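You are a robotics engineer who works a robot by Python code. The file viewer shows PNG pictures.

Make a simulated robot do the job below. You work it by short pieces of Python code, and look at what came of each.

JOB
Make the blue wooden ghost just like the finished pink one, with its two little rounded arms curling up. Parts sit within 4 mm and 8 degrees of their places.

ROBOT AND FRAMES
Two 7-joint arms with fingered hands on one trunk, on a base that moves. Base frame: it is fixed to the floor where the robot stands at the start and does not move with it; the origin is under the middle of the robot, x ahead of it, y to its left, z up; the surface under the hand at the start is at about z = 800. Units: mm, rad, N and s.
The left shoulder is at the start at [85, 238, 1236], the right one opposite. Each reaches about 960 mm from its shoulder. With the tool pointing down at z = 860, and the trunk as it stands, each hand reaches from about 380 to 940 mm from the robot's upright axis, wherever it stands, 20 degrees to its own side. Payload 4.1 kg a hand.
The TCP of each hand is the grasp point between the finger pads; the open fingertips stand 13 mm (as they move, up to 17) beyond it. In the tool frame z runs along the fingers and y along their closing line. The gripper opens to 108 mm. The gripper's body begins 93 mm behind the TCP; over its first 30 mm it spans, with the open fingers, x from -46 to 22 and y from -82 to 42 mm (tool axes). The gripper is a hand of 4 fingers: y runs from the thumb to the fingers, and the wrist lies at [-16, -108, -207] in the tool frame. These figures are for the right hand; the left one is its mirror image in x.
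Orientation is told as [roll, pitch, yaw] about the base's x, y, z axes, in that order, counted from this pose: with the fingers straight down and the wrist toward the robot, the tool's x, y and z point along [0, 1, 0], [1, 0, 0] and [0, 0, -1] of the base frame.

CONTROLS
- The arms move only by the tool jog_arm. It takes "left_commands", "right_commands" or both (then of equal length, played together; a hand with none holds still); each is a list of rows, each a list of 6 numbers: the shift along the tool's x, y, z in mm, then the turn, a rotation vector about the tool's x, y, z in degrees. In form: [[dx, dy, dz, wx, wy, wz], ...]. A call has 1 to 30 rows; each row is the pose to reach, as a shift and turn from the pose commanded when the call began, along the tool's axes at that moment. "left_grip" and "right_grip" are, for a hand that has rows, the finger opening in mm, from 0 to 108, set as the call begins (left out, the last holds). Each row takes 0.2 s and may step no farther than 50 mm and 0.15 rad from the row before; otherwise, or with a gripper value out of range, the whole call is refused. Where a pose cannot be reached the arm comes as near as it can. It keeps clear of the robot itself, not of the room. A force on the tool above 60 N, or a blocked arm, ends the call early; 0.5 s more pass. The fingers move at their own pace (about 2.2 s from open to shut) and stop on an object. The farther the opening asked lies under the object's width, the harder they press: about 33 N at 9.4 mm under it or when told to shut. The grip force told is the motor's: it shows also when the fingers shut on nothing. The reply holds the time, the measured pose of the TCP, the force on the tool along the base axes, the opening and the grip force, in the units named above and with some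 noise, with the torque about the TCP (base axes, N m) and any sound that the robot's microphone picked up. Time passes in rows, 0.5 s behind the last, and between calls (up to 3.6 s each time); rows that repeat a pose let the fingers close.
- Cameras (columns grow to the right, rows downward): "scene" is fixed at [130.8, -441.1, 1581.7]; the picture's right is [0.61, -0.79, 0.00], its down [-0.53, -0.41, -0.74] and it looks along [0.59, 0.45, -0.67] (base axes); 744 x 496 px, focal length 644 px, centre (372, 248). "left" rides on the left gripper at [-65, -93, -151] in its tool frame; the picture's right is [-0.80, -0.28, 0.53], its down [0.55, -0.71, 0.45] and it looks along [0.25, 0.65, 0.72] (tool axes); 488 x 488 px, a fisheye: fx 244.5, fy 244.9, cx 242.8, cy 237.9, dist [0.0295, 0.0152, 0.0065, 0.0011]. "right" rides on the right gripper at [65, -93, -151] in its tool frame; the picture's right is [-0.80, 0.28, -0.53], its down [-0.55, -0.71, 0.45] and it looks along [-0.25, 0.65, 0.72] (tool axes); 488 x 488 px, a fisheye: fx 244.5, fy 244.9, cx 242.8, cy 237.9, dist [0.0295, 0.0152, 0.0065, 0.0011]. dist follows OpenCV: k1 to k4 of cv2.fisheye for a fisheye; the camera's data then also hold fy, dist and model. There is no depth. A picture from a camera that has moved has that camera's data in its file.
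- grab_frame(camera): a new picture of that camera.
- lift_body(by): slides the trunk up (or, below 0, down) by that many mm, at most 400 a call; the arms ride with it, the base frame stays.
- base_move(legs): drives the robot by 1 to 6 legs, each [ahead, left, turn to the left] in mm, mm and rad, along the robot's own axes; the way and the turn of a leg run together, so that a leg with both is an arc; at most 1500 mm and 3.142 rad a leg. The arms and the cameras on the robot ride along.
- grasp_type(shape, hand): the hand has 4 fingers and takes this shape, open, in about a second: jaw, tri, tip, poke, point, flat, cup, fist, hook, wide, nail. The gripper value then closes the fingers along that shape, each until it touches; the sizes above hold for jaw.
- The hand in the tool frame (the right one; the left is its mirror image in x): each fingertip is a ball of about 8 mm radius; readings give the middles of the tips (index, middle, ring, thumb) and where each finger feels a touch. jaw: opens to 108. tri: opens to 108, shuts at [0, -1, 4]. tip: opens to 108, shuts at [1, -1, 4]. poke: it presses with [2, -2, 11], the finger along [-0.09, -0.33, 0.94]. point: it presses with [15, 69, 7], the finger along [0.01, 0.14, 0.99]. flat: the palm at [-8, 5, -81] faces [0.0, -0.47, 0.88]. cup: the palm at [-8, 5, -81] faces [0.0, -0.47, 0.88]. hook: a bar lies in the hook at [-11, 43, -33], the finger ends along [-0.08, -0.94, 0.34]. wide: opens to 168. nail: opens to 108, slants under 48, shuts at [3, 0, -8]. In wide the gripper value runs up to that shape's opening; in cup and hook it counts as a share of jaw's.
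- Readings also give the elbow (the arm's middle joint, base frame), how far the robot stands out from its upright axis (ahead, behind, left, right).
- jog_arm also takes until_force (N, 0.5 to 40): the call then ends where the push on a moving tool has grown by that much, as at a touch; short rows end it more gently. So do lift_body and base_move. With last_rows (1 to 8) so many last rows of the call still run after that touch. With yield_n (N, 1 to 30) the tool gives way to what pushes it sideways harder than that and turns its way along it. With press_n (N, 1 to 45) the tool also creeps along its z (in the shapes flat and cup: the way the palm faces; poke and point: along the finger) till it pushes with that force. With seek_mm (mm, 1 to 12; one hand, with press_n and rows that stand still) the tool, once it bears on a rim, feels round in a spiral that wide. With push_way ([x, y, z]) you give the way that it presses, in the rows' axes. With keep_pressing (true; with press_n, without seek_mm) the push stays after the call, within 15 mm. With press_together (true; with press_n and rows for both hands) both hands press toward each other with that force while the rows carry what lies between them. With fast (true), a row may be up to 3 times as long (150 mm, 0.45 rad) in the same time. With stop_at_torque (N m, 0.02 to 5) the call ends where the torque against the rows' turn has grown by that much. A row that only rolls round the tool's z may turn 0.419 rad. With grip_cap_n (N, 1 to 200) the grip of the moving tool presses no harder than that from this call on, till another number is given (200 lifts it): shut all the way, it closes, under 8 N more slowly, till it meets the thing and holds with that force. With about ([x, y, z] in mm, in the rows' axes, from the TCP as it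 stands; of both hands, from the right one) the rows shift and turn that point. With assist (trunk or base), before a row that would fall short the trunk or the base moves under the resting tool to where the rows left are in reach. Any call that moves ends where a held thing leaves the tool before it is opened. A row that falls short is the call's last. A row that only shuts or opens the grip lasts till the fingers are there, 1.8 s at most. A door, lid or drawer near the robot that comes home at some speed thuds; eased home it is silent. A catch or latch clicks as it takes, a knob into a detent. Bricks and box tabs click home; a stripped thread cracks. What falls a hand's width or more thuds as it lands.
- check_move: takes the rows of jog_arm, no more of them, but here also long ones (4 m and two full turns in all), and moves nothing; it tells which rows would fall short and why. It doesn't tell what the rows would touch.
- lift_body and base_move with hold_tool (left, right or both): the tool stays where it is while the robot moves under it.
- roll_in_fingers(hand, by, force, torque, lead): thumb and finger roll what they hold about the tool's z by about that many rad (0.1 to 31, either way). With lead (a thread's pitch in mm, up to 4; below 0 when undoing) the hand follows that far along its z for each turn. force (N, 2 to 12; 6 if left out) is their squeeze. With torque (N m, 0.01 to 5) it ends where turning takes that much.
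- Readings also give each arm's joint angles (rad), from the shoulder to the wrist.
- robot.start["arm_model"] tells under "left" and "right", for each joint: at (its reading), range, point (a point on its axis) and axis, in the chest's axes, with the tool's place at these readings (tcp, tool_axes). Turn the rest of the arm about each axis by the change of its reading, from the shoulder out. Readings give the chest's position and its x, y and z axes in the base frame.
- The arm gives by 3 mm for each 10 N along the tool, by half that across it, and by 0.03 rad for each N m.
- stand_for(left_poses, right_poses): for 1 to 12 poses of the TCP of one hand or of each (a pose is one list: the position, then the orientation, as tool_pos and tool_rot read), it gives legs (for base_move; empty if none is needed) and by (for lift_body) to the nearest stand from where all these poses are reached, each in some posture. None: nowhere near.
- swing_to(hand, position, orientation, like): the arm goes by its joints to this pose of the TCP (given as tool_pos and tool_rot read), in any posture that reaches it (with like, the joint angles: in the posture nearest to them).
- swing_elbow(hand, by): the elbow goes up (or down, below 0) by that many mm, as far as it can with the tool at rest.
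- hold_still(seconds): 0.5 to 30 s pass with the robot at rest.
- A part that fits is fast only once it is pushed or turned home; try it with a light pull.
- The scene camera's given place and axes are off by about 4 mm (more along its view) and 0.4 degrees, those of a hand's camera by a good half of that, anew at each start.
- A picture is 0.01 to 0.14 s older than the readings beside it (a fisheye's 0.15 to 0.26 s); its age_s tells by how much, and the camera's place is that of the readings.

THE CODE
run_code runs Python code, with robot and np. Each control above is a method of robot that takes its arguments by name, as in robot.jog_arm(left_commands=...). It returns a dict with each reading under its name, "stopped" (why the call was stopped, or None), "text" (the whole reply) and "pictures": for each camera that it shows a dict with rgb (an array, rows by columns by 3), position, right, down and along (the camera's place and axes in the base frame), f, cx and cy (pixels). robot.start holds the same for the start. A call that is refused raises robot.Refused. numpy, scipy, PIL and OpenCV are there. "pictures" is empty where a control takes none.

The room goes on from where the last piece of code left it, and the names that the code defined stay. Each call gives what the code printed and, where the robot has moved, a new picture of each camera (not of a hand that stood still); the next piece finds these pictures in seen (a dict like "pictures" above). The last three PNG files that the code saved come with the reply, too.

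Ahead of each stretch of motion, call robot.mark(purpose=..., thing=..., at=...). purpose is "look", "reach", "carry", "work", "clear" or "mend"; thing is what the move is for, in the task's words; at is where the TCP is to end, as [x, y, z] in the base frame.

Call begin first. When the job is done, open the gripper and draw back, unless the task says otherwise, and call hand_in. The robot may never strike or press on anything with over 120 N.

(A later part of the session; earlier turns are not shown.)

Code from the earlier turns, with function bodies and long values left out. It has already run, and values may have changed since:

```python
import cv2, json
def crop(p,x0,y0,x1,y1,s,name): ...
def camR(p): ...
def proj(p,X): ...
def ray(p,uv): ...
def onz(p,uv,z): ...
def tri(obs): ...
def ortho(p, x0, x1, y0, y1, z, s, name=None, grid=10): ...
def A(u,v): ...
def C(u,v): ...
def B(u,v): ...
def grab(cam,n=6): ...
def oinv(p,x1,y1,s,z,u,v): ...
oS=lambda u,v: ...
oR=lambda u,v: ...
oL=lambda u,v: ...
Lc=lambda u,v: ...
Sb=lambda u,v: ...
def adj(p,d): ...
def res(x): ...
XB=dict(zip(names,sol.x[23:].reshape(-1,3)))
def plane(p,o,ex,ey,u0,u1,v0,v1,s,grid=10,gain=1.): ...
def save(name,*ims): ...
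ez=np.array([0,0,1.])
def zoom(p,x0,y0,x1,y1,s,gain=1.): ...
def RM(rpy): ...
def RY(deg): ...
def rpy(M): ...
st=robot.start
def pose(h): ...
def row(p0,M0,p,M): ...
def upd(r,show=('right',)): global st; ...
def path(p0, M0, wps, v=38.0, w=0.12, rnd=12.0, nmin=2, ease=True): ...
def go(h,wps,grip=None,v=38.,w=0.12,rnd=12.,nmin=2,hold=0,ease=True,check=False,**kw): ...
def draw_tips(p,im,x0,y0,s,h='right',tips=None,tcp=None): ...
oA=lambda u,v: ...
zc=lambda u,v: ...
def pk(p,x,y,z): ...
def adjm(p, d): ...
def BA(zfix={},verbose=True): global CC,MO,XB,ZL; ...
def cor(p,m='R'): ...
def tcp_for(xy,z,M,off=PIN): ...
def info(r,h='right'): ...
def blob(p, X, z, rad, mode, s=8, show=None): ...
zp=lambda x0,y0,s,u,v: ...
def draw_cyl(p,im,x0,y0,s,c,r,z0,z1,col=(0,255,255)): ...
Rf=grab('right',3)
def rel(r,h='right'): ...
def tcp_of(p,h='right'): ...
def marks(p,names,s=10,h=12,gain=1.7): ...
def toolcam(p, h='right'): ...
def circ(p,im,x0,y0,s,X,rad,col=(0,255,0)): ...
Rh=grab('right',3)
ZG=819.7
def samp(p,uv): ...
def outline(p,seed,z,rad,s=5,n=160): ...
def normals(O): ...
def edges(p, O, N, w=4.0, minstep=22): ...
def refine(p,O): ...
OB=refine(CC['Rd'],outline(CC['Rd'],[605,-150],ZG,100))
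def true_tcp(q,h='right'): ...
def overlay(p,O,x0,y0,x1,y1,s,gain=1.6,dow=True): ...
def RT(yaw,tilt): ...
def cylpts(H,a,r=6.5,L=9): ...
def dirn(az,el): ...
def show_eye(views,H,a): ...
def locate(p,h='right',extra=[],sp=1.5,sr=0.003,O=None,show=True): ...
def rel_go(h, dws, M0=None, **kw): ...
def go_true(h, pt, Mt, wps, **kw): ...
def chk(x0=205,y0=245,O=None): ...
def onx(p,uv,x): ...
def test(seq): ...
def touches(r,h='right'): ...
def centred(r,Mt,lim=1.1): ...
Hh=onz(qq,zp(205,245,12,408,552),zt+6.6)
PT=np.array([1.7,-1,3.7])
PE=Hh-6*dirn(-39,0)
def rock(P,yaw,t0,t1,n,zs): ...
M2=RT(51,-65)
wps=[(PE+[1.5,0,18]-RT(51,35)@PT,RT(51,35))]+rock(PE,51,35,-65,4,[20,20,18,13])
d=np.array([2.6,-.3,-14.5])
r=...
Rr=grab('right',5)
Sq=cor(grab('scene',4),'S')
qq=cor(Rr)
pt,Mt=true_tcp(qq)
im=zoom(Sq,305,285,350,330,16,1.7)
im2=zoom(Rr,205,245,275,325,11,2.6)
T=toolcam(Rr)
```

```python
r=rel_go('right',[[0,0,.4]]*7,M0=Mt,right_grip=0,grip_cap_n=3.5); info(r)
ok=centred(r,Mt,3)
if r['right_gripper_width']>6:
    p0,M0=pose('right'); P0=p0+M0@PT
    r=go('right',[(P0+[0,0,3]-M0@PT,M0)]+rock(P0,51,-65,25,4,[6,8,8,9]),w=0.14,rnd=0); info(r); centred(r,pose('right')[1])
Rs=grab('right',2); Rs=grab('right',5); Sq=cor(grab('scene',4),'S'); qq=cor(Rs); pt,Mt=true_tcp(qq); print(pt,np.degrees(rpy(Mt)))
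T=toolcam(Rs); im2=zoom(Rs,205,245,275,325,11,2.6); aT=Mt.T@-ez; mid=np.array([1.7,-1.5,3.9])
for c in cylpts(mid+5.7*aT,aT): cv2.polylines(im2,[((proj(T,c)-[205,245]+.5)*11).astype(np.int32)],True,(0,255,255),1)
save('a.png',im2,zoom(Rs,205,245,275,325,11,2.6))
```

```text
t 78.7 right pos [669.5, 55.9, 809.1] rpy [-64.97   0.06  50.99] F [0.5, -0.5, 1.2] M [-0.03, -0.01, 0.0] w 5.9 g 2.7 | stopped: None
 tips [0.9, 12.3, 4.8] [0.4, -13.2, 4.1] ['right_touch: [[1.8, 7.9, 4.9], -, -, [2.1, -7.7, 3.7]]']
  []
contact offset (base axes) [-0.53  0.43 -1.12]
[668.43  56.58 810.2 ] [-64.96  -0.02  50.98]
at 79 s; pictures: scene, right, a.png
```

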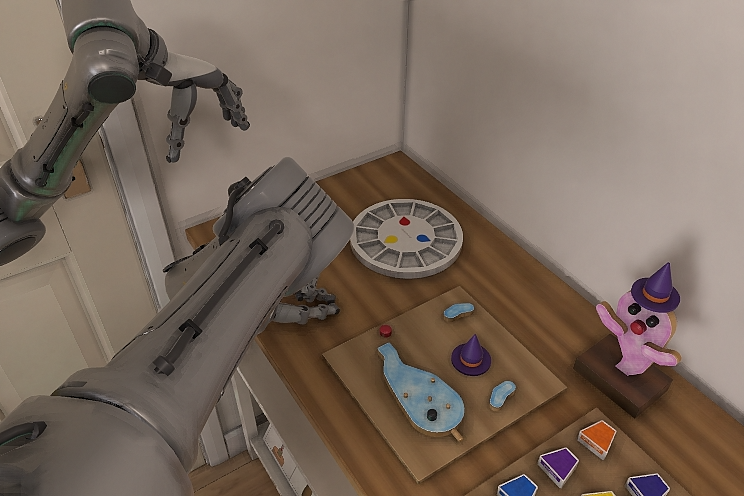

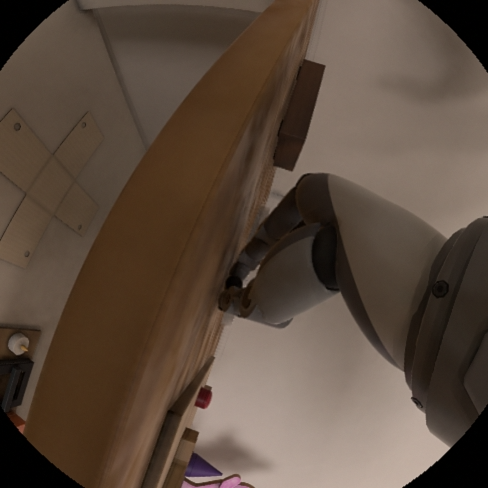

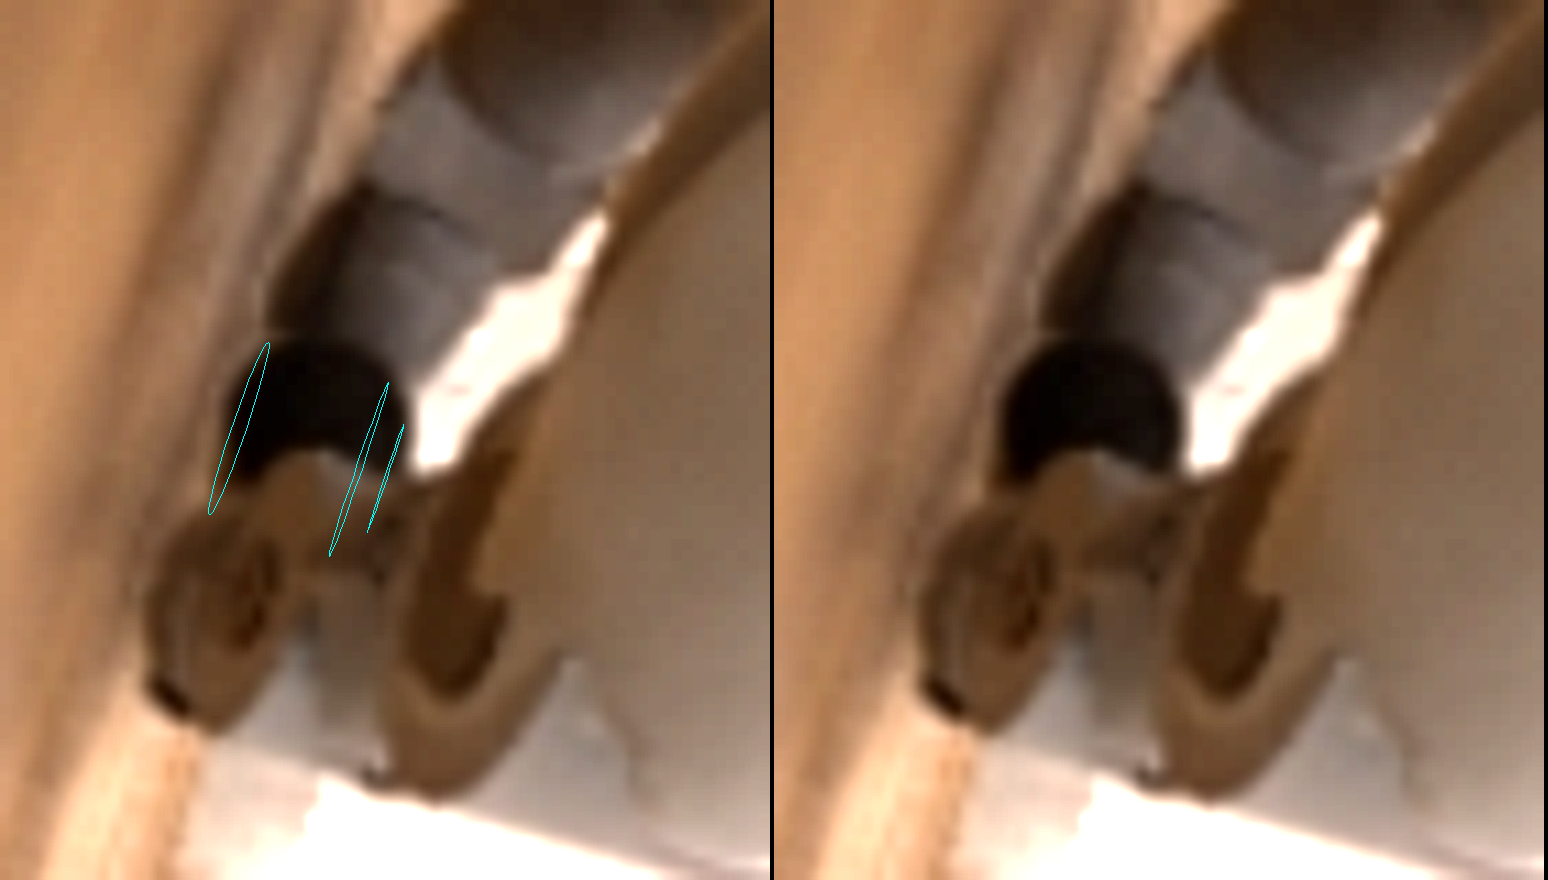

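```python
p0,M0=pose('right'); P0=p0+M0@PT
r=go('right',[(P0+[0,0,3]-M0@PT,M0)]+rock(P0,51,-65,25,4,[6,8,8,9]),w=0.14,rnd=0); info(r); centred(r,pose('right')[1])
Rs=grab('right',2); Rs=grab('right',5); Sq=cor(grab('scene',4),'S'); qq=cor(Rs); pt,Mt=true_tcp(qq); print(pt,np.degrees(rpy(Mt)))
T=toolcam(Rs); im2=zoom(Rs,205,245,275,325,11,2.6); aT=Mt.T@-ez; mid=np.array([1.7,-1.,3.9])
for c in cylpts(mid+5.7*aT,aT): cv2.polylines(im2,[((proj(T,c)-[205,245]+.5)*11).astype(np.int32)],True,(0,255,255),1)
save('a.png',im2,zoom(Rs,205,245,275,325,11,2.6))
```

```text
t 82.4 right pos [674.7, 51.4, 818.3] rpy [25.1  -0.23 51.34] F [0.7, 0.1, -0.4] M [0.04, 0.03, -0.02] w 6.5 g 3.0 | stopped: None
 tips [1.1, 12.3, 5.0] [0.4, -13.2, 4.1] ['right_touch: [[1.8, 6.8, 4.3], -, -, [2.1, -5.8, 2.9]]']
  []
contact offset (base axes) [-0.54  0.42  1.37]
[674.19  50.98 819.08] [25.19  0.01 51.23]
at 82 s; pictures: scene, right, a.png
```

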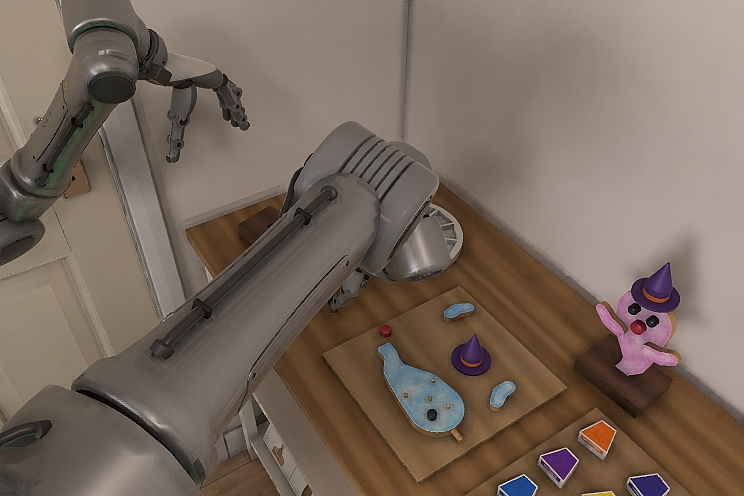

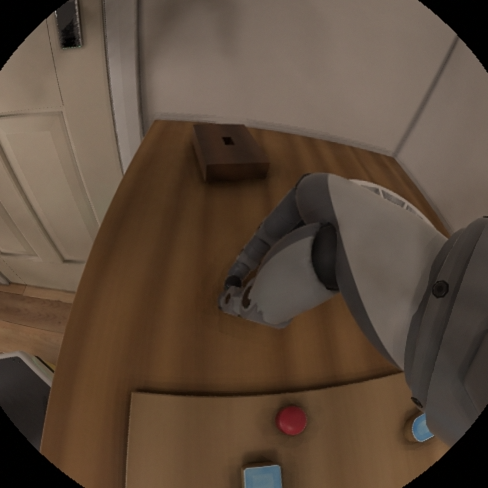

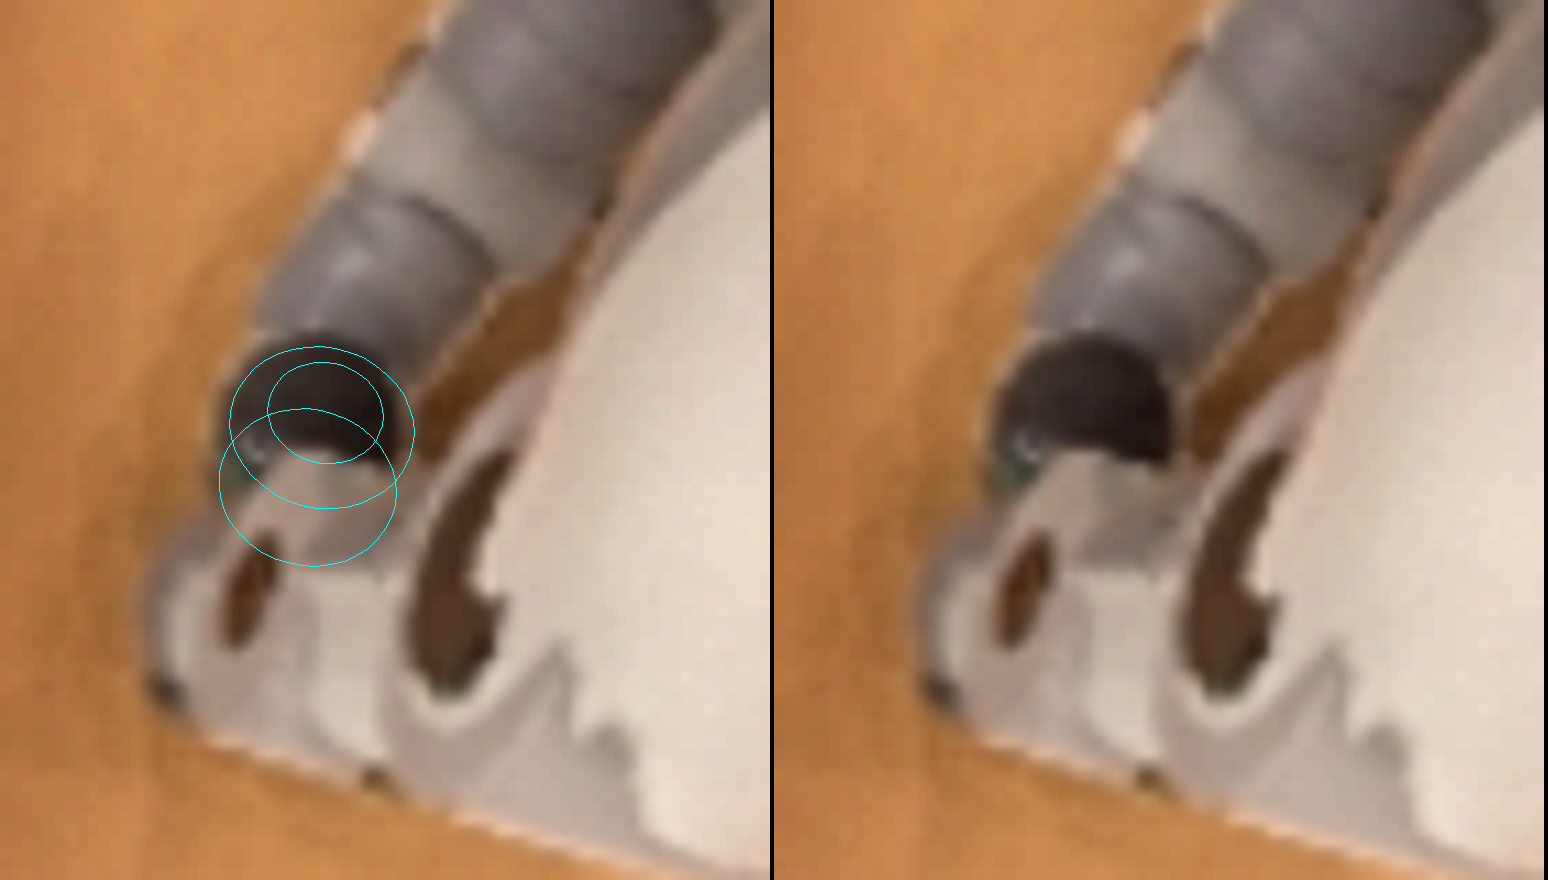

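```python
p0,M0=pose('right'); P0=p0+M0@PT; M=RT(50,17)
r=go('right',[(P0+[0,0,-3]-M@PT,M),(P0+[0,0,-8]-M@PT,M)],v=1.6,w=0.07,rnd=0,ease=False,until_force=2.2); info(r)
r=rel_go('right',[[0,0,.5]]*3,right_grip=21); info(r)
Rt=grab('right',2); Rt=grab('right',4); save('a.png',zoom(Rt,205,245,275,325,11,2.6))
```

```text
t 84.1 right pos [674.5, 52.1, 812.7] rpy [16.79 -0.06 49.79] F [0.2, 0.1, -0.1] M [0.03, -0.01, 0.03] w 6.3 g 3.0 | stopped: stopped in row 6 (right hand): the force on the tool changed by as much as was asked; the commanded pose now lies on the row's line, as far along as the tool got
 tips [0.8, 12.4, 4.7] [-0.4, -11.6, 2.7] ['right_touch: [[1.3, 8.3, 4.8], -, -, [1.1, -4.2, 3.6]]']
  ["stopped in row 6 (right hand): the force on the tool changed by as much as was asked; the commanded pose now lies on the row's line, as far along as the tool got"]
t 85.9 right pos [675.5, 52.9, 814.4] rpy [17.07  0.06 49.79] F [-0.5, 0.0, -1.2] M [0.0, 0.0, -0.02] w 21.8 g 0.1 | stopped: None
 tips [-0.1, 18.3, 3.4] [-0.5, -18.9, 2.8] ['right_touch: [-, -, -, [-6.5, -20.3, 11.8]]']
  []
at 86 s; pictures: scene, right, a.png
```

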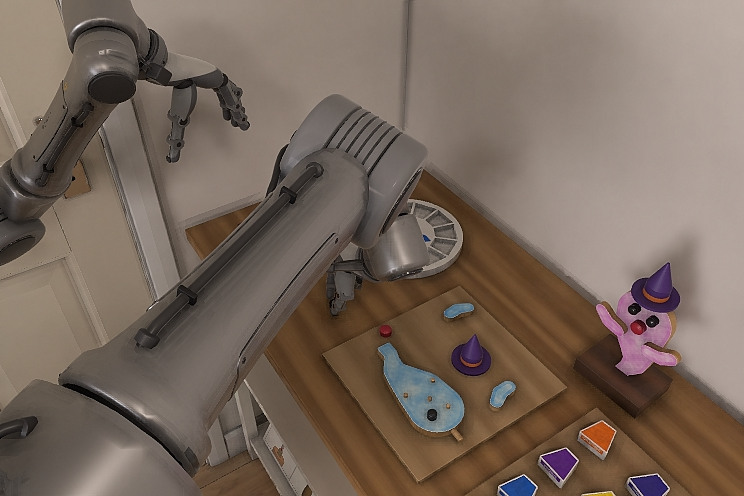

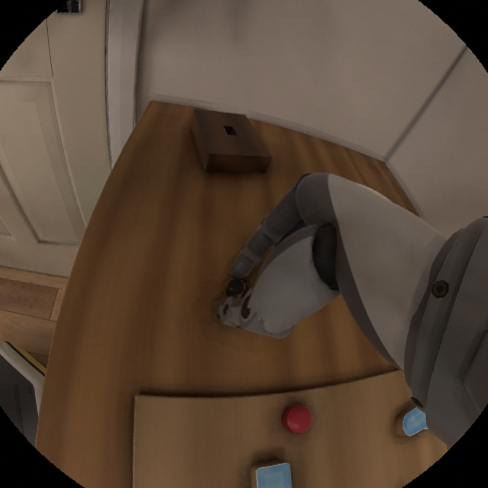

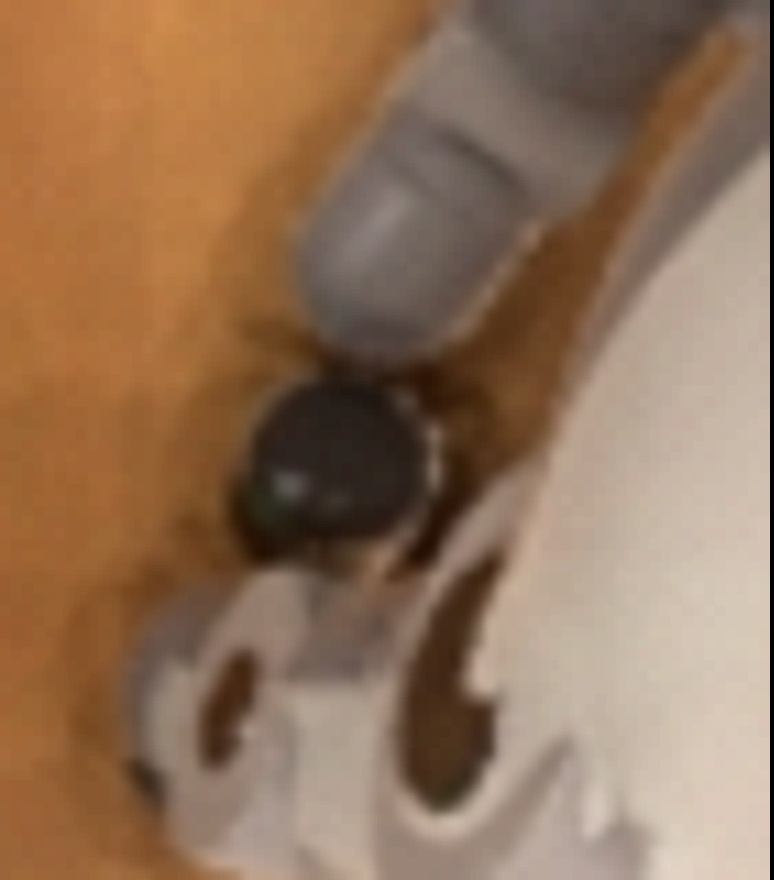

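```python
qq=cor(Rt); pt,Mt=true_tcp(qq); zt=(pt+Mt@np.array([-5.5,-20.3,12.15]))[2]
E=onz(qq,zp(205,245,11,342,458),zt+9.3); print(zt,E)
robot.mark(purpose='reach',thing='first black eye',at=[E[0],E[1],802])
M=RY(42); HOLE=np.array([2.4,-0.5,0])
r=go_true('right',pt,Mt,[(pt+[0,0,8],RT(48,12)),(tcp_for(E,zt+24,M,HOLE),M)],w=0.1,rnd=0)
r=upd(robot.grasp_type(shape='nail',hand='right'))
r=rel_go('right',[[0,0,z] for z in (0,0,0,0,-1,-3,-7,-12,-15)],right_grip=24); info(r)
Ru=grab('right',2); Ru=grab('right',4); qq=cor(Ru); pt,Mt=true_tcp(qq); print(pt,np.degrees(rpy(Mt)),Mt.T@(E-pt))
im=zoom(Ru,205,245,275,325,11,2.6); draw_cyl(qq,im,205,245,11,E,6.5,zt,zt+9); T=toolcam(Ru)
for t,rad in ((st['right_fingertips'][0],7.5),(st['right_fingertips'][3],8.3)): circ(T,im,205,245,11,np.array(t)+[1,0,.35],rad)
save('a.png',im)
```

```text
801.7068926556809 [673.5   52.19 811.01]
t 87.5 right pos [675.8, 51.2, 824.7] rpy [-0.17  0.   42.28] F [0.2, 0.1, 0.2] M [-0.02, -0.01, 0.01] w 22.0 g 0.0 | stopped: None
t 88.4 right pos [675.9, 51.3, 824.4] rpy [-0.06  0.   42.28] F [0.4, 0.2, 0.3] M [0.0, 0.01, 0.03] w 100.9 g 0.2 | stopped: None
t 92.6 right pos [674.5, 50.7, 809.0] rpy [-0.06  0.   42.28] F [0.5, 0.3, -0.7] M [0.0, -0.02, 0.05] w 24.6 g 0.1 | stopped: None
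 tips [1.9, 18.6, -8.0] [-0.2, -20.4, -9.3] []
  []
[674.11  51.71 811.17] [-0.05 -0.01 42.33] [ 0.76 -0.13  0.17]
at 93 s; pictures: scene, right, a.png
```

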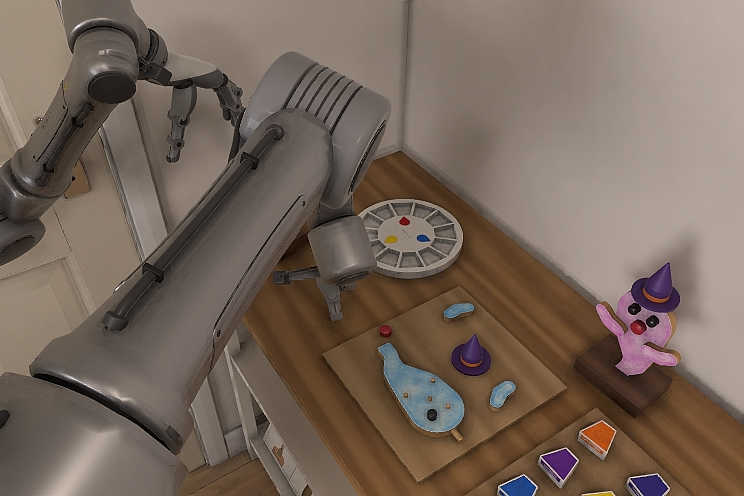

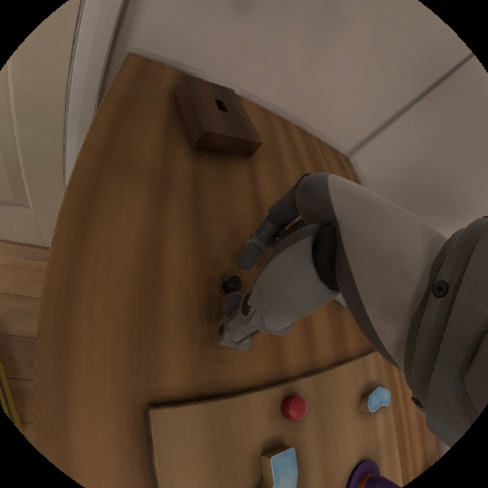

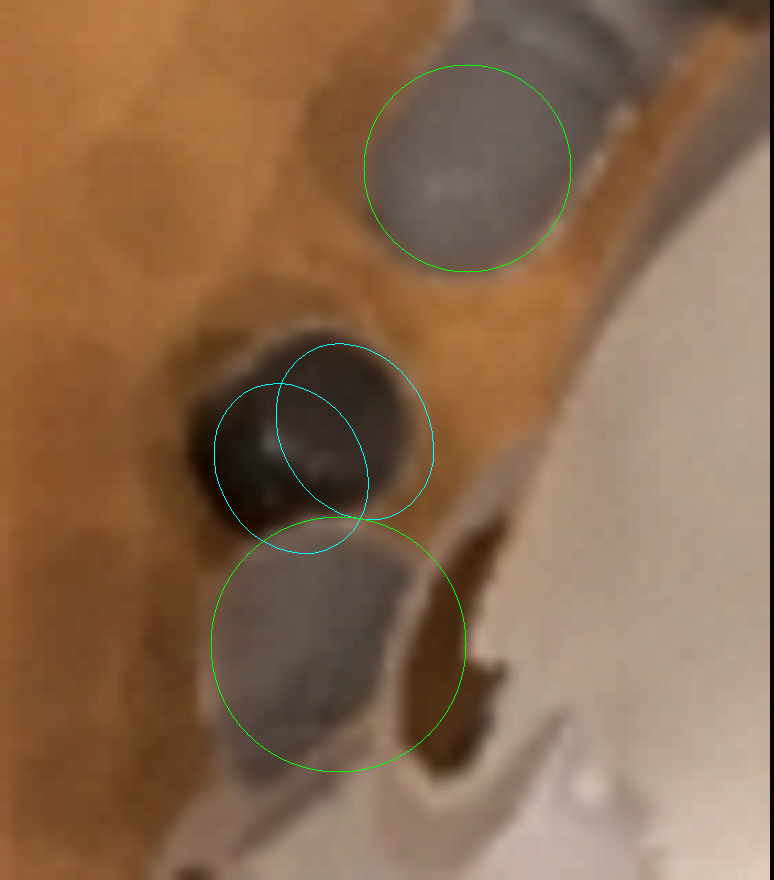

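```python
r=upd(robot.jog_arm(right_commands=[[0.2,0.4,4,0,0,0]]*4,press_n=3)); info(r)
def sil(p,guess,z,rad=13,mode='dark'):
    # silhouette centre, in the tool frame, of a small upright cylinder
    T=toolcam(p); uv,W,dd=blob(T,guess,z,rad,mode); return W
Ru=grab('right',2); Ru=grab('right',4); T=toolcam(Ru)
im=zoom(Ru,205,245,275,325,11,2.6); draw_cyl(T,im,205,245,11,[2.5,-0.2],6.5,1,-8)
for t,rad in ((st['right_fingertips'][0],7.5),(st['right_fingertips'][3],8.3)): circ(T,im,205,245,11,np.array(t)+[1,0,.35],rad)
im0=zoom(Rf,205,245,275,325,11,2.6); draw_cyl(T,im0,205,245,11,[2.5,-0.2],6.5,1,-8)
save('a.png',im,im0)
```

```text
t 93.7 right pos [675.6, 52.1, 803.1] rpy [-0.06  0.   42.28] F [0.0, -0.6, 0.3] M [-0.01, 0.0, 0.01] w 24.6 g 0.1 | stopped: None
 tips [1.9, 18.6, -8.0] [-0.2, -20.4, -9.3] []
  []
at 94 s; pictures: scene, right, a.png
```

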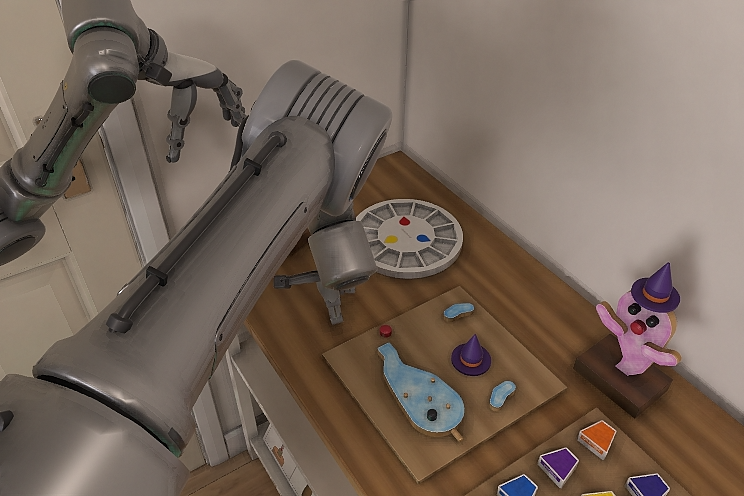

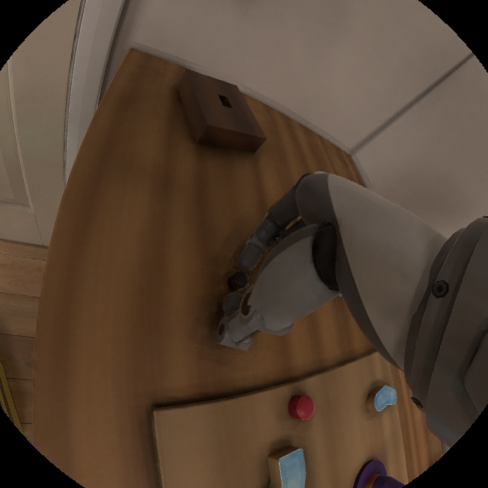

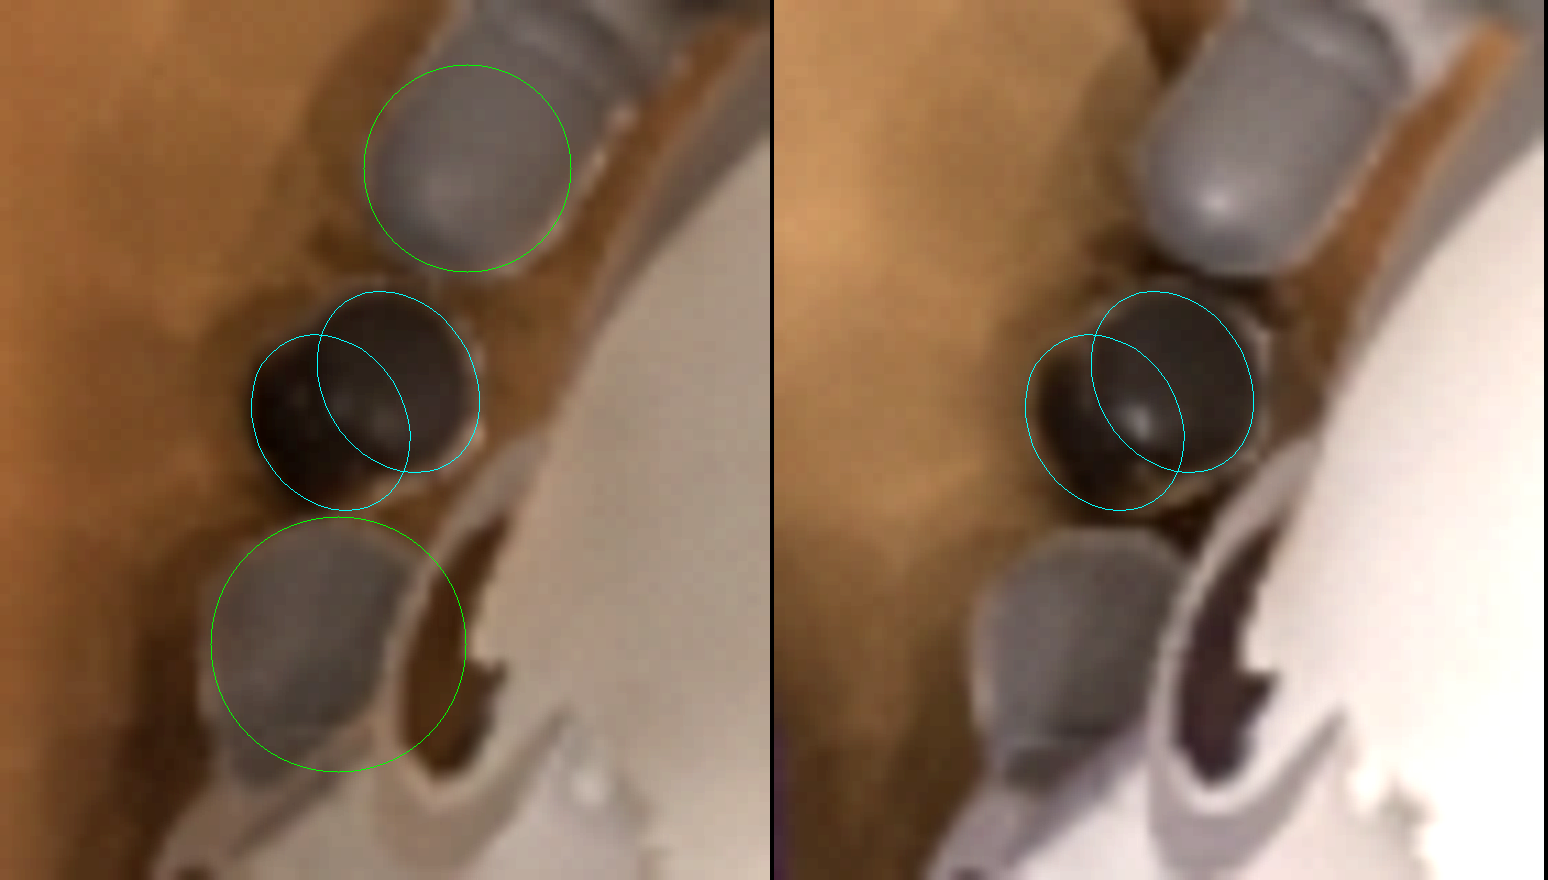

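```python
r=upd(robot.jog_arm(right_commands=[[0,0,.3,0,0,0]]*4,press_n=3)); info(r)
r=upd(robot.jog_arm(right_commands=[[0,0,0,0,0,0]]*8,right_grip=0,grip_cap_n=5,press_n=3)); info(r)
robot.mark(purpose='carry',thing='first black eye',at=[609,-206,820])
r=upd(robot.jog_arm(right_commands=[[0,0,-z,0,0,0] for z in (3,8)])); info(r); centred(r,Mt)
Rv=grab('right',2); Rv=grab('right',3)
save('a.png',zoom(Rv,205,245,275,325,11,2.6),zoom(Rh,205,245,275,325,11,2.6))
```

```text
t 95.0 right pos [676.0, 52.2, 799.9] rpy [-0.06 -0.11 42.28] F [-1.2, -0.4, 2.7] M [0.05, 0.01, 0.01] w 24.5 g 0.2 | stopped: None
 tips [1.9, 18.6, -8.0] [-0.2, -20.4, -9.3] ['right_touch: [[4.3, 16.2, 1.0], -, -, -]']
  []
t 97.4 right pos [675.7, 52.0, 799.8] rpy [-0.06 -0.11 42.28] F [-0.2, -0.5, 2.6] M [-0.01, 0.02, -0.01] w 10.4 g 5.3 | stopped: None
 tips [3.0, 12.4, -7.7] [1.5, -14.1, -8.8] ['right_touch: [[3.4, 8.3, -4.6], -, -, [0.7, -6.9, -9.5]]']
  []
t 98.3 right pos [675.1, 51.6, 806.9] rpy [-0.17  0.   42.28] F [-0.2, -0.8, 0.7] M [-0.02, 0.01, 0.0] w 10.4 g 3.4 | stopped: None
 tips [2.9, 11.8, -6.8] [1.5, -14.1, -8.8] ['right_touch: [[1.8, 7.0, -8.6], -, -, [1.3, -7.6, -8.8]]']
  []
contact offset (base axes) [ 0.44 -0.48  0.9 ]
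at 98 s; pictures: scene, right, a.png
```

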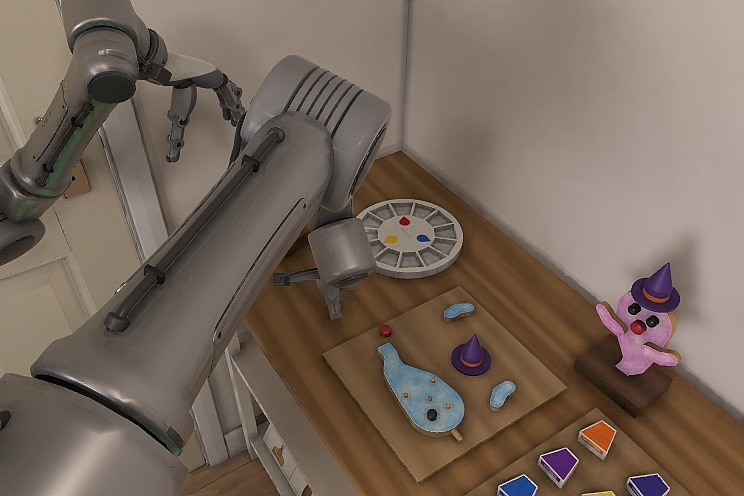

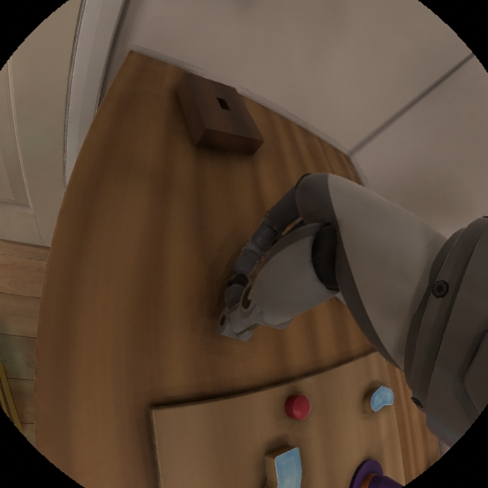

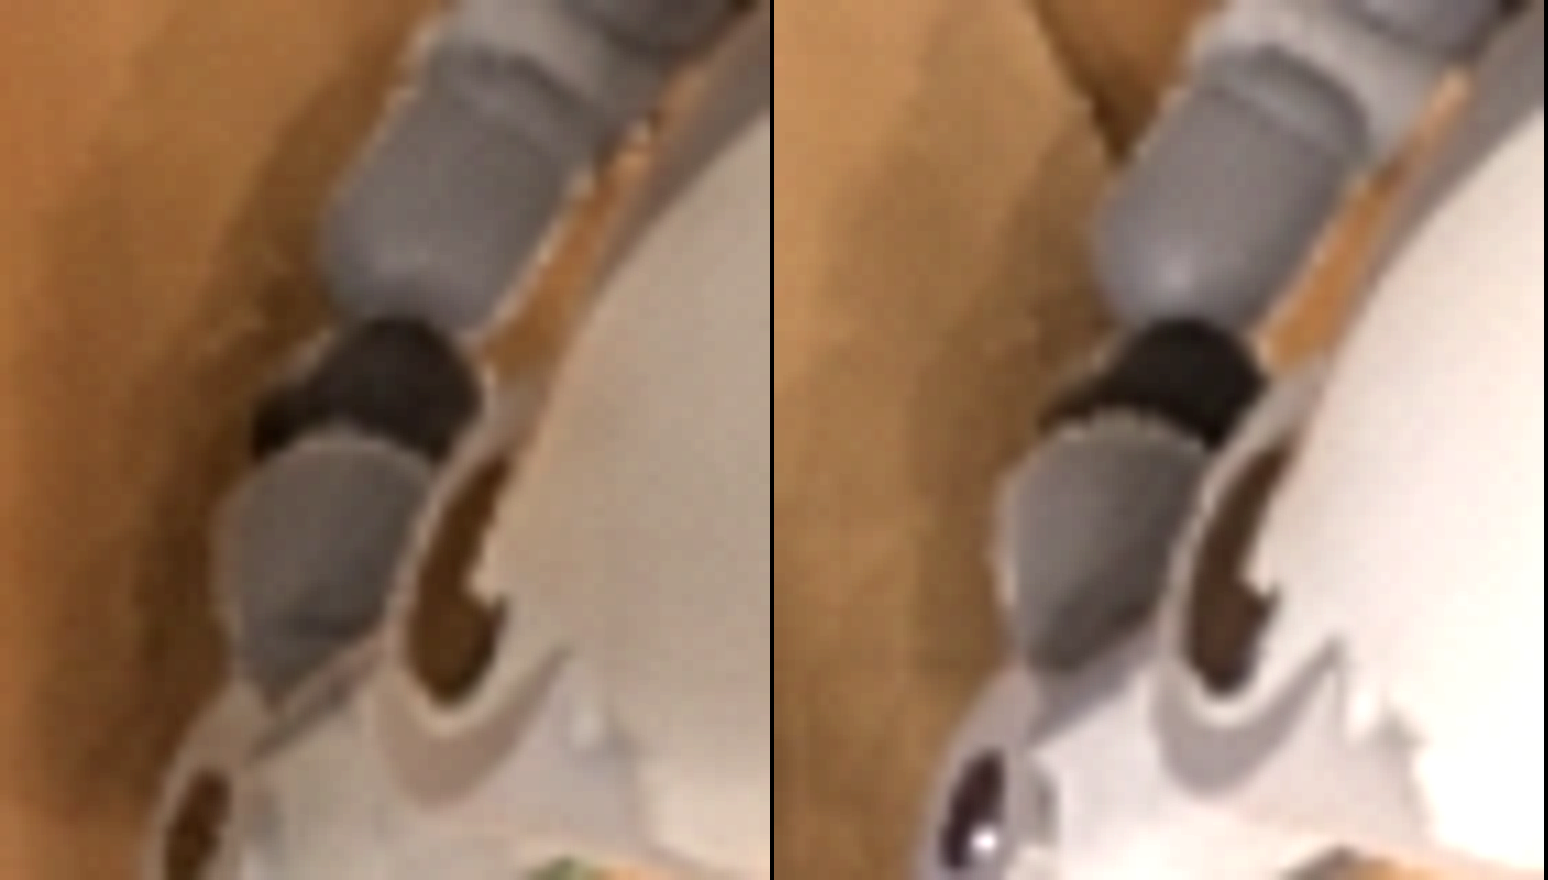

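```python
HOLE=np.array([2.1,-1.0,0]); p0,M0=pose('right'); M=RY(42)
r=go('right',[(p0+[-4,-12,36],M),([625,-150,848],M),(tcp_for(XB['dE1'],839,M,HOLE)+[-.5,-2.5,0],M)],v=34,hold=1); info(r)
q,pt,Mt,im=chk(); d=Mt.T@(XB['dE1']-pt); print('dowel in tool',d)
im=overlay(q,OB,195,235,285,335,9,1.8); draw_cyl(toolcam(q),im,195,235,9,HOLE,6.5,.8,-8.2)
save('a.png',im,zoom(q,205,245,275,325,11,2.2))
```

```text
t 101.8 right pos [610.0, -207.7, 839.0] rpy [-0.06  0.11 41.83] F [-0.4, 0.2, -0.5] M [0.0, -0.03, 0.06] w 9.4 g 2.8 | stopped: None
 tips [1.3, 12.4, -6.9] [0.9, -13.9, -7.7] ['right_touch: [[0.8, 6.9, -6.8], -, -, [0.1, -7.5, -6.5]]']
  []
locate: n 125 rms px 0.13 shift [ 1.7   2.47 -0.31] deg [-0.08 -0.03  0.11]
true [ 610.27 -205.64  839.31] [-0.03  0.19 41.91]
dowel in tool [ 0.29 -1.4  12.38]
at 102 s; pictures: scene, right, a.png
```

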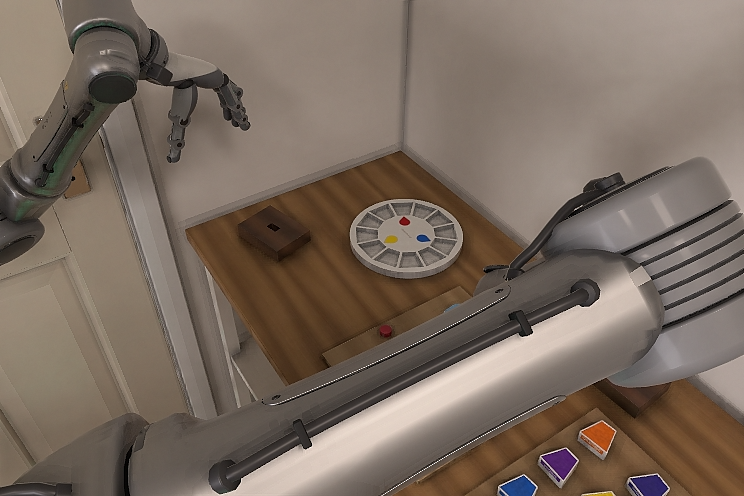

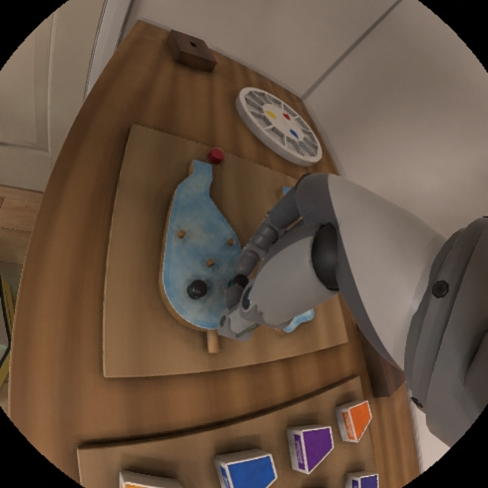

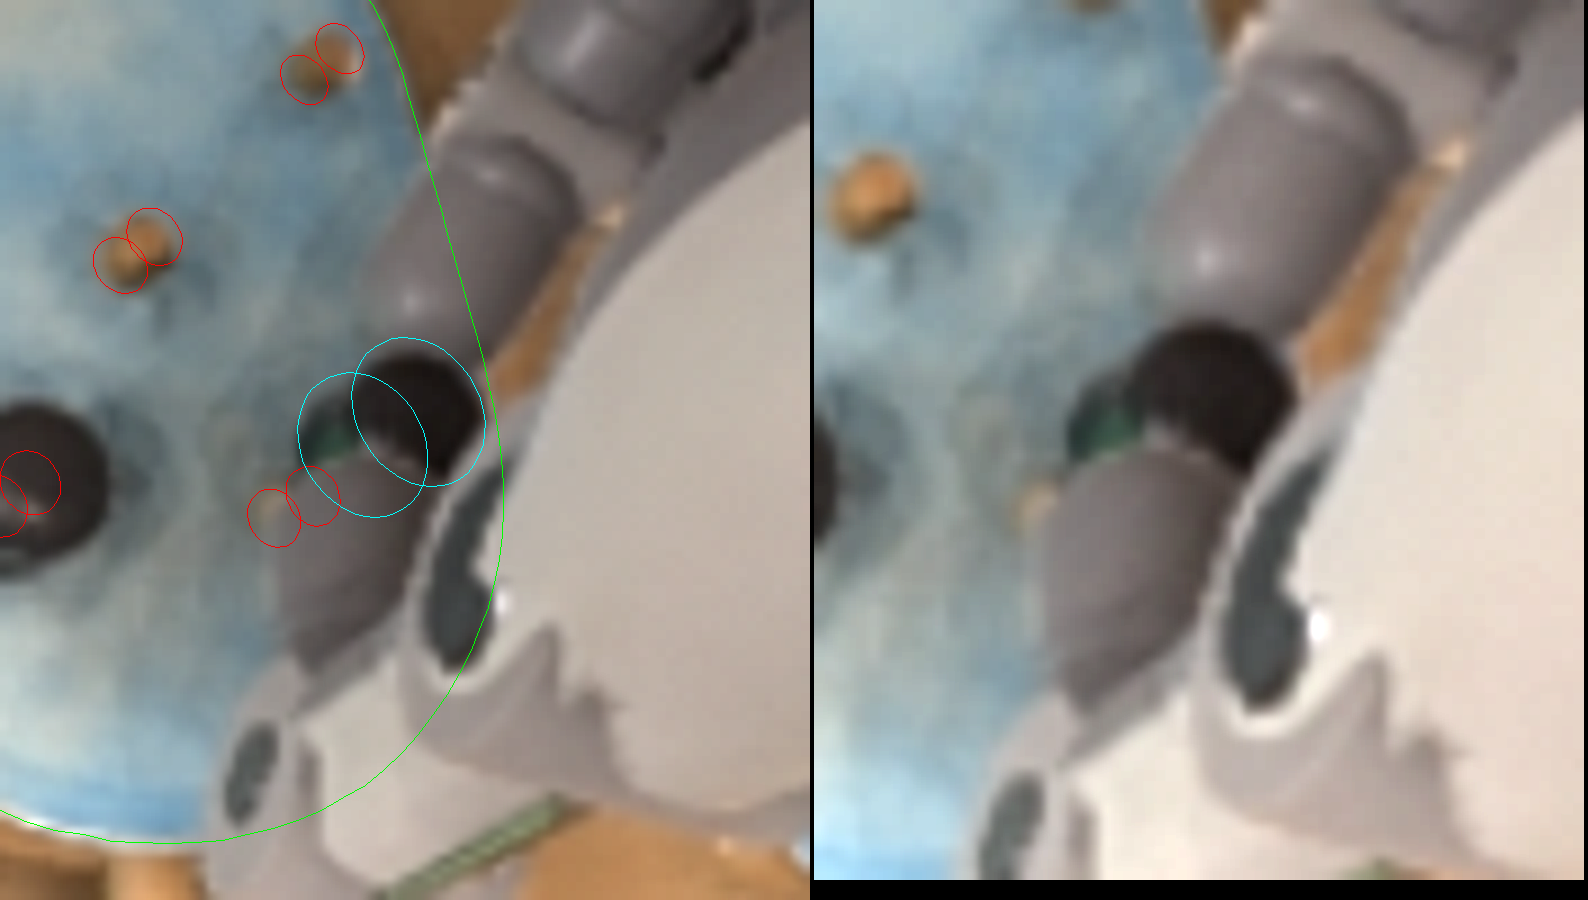

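```python
rows=[[-1.4,0.4,z,0,0,0] for z in (4,8,10.5,12,13.5,15,16.5,18,19.5,21)]
r=upd(robot.jog_arm(right_commands=rows,until_force=2.5)); info(r)
q,pt,Mt,im=chk(); d=Mt.T@(XB['dE1']-pt); print('dowel in tool',d)
im=overlay(q,OB,195,235,285,335,9,1.8); draw_cyl(q,im,195,235,9,XB['dE1'],6.5,ZG,ZG+9)
save('a.png',im)
```

```text
t 104.5 right pos [611.9, -208.7, 820.8] rpy [-0.06  0.06 41.83] F [0.0, -0.8, 0.4] M [0.01, -0.02, 0.03] w 9.8 g 3.2 | stopped: stopped in row 10 (right hand): the force on the tool changed by as much as was asked; the commanded pose now lies on the row's line, as far along as the tool got
 tips [3.2, 11.8, -6.7] [0.9, -14.7, -8.5] ['right_touch: [[1.9, 5.5, -5.6], -, -, [0.9, -6.7, -8.1]]']
  ["stopped in row 10 (right hand): the force on the tool changed by as much as was asked; the commanded pose now lies on the row's line, as far along as the tool got"]
locate: n 120 rms px 0.13 shift [ 0.58  2.3  -1.55] deg [-0.15  0.04  0.11]
true [ 612.   -206.4   821.06] [-0.08  0.11 41.89]
dowel in tool [ 2.01 -2.24 -5.88]
at 104 s; pictures: scene, right, a.png
```

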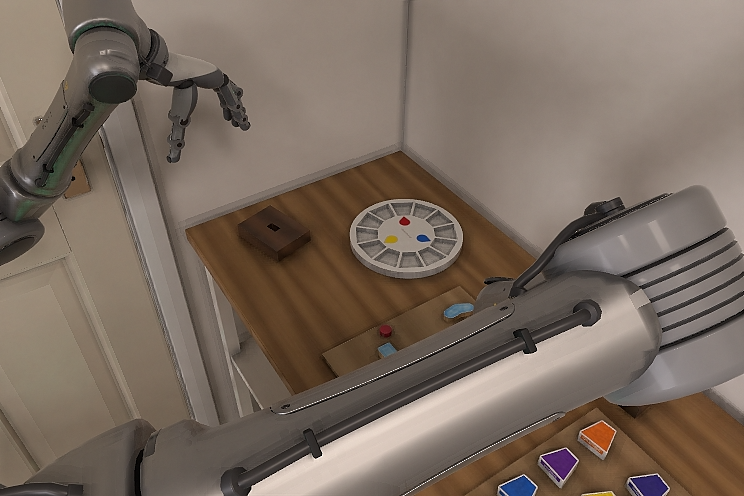

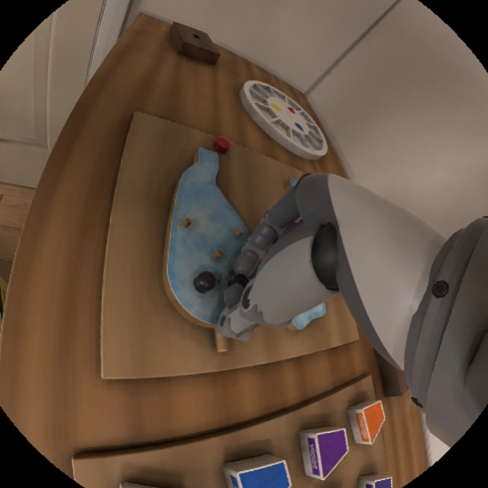

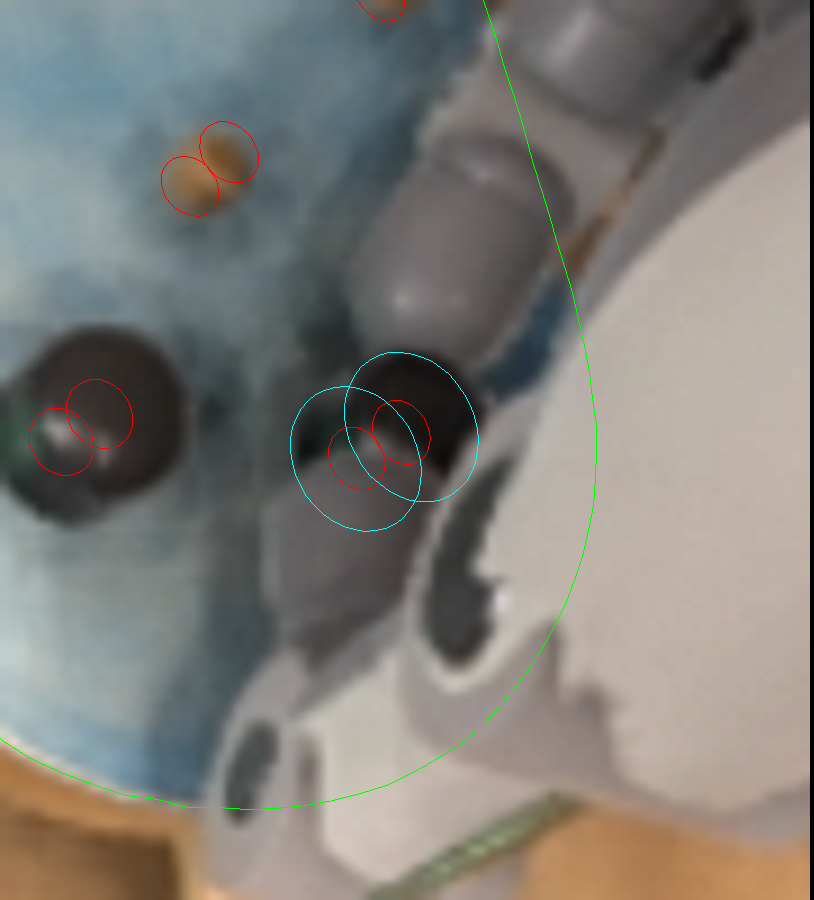

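```python
robot.mark(purpose='work',thing='first black eye',at=[612,-208,831])
r=upd(robot.jog_arm(right_commands=[[0,0,-0.5,0,0,0],[0,0,-0.7,0,0,0],[0,0,-3,0,0,0],[-0.3,-0.4,-10,0,0,0],[-.5,-.6,-14,0,0,0]],right_grip=18))
r=upd(robot.jog_arm(right_commands=[[0,0,0,0,0,0],[0,0,.3,0,0,0],[0,0,1,0,0,0],[0,0,2,0,0,0]],right_grip=0,grip_cap_n=10)); info(r)
r=upd(robot.jog_arm(right_commands=[[0,0,0,0,0,0]]*6,press_n=15)); info(r)
q,pt,Mt,im=chk(); d=Mt.T@(XB['dE1']-pt); print('dowel in tool',d)
im=overlay(q,OB,195,235,285,335,9,1.8); draw_cyl(q,im,195,235,9,XB['dE1'],6.5,ZG,ZG+9)
save('a.png',im)
```

```text
t 106.8 right pos [611.3, -209.6, 834.3] rpy [-0.06  0.11 41.83] F [-0.6, 0.7, -0.4] M [0.01, -0.01, -0.01] w 16.9 g 0.2 | stopped: None
t 108.5 right pos [612.5, -209.6, 832.6] rpy [-0.06  0.11 41.83] F [0.2, -0.2, 1.1] M [0.0, 0.01, 0.0] w 0.0 g 9.8 | stopped: None
 tips [2.1, 5.1, -8.1] [2.6, -4.9, -9.1] []
  []
t 110.2 right pos [611.8, -208.8, 830.7] rpy [-0.11 -0.29 41.94] F [-0.4, 0.1, 15.2] M [0.0, 0.05, 0.06] w 0.0 g 10.3 | stopped: None
 tips [3.8, 6.0, -8.7] [3.5, -4.4, -10.6] ['heard: snap']
  ['heard: snap']
locate: n 128 rms px 0.13 shift [ 0.58  2.34 -1.07] deg [-0.1   0.01  0.09]
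true [ 612.92 -205.79  830.83] [-0.16 -0.14 41.94]
dowel in tool [ 2.18 -3.32  3.88]
at 110 s; pictures: scene, right, a.png
```

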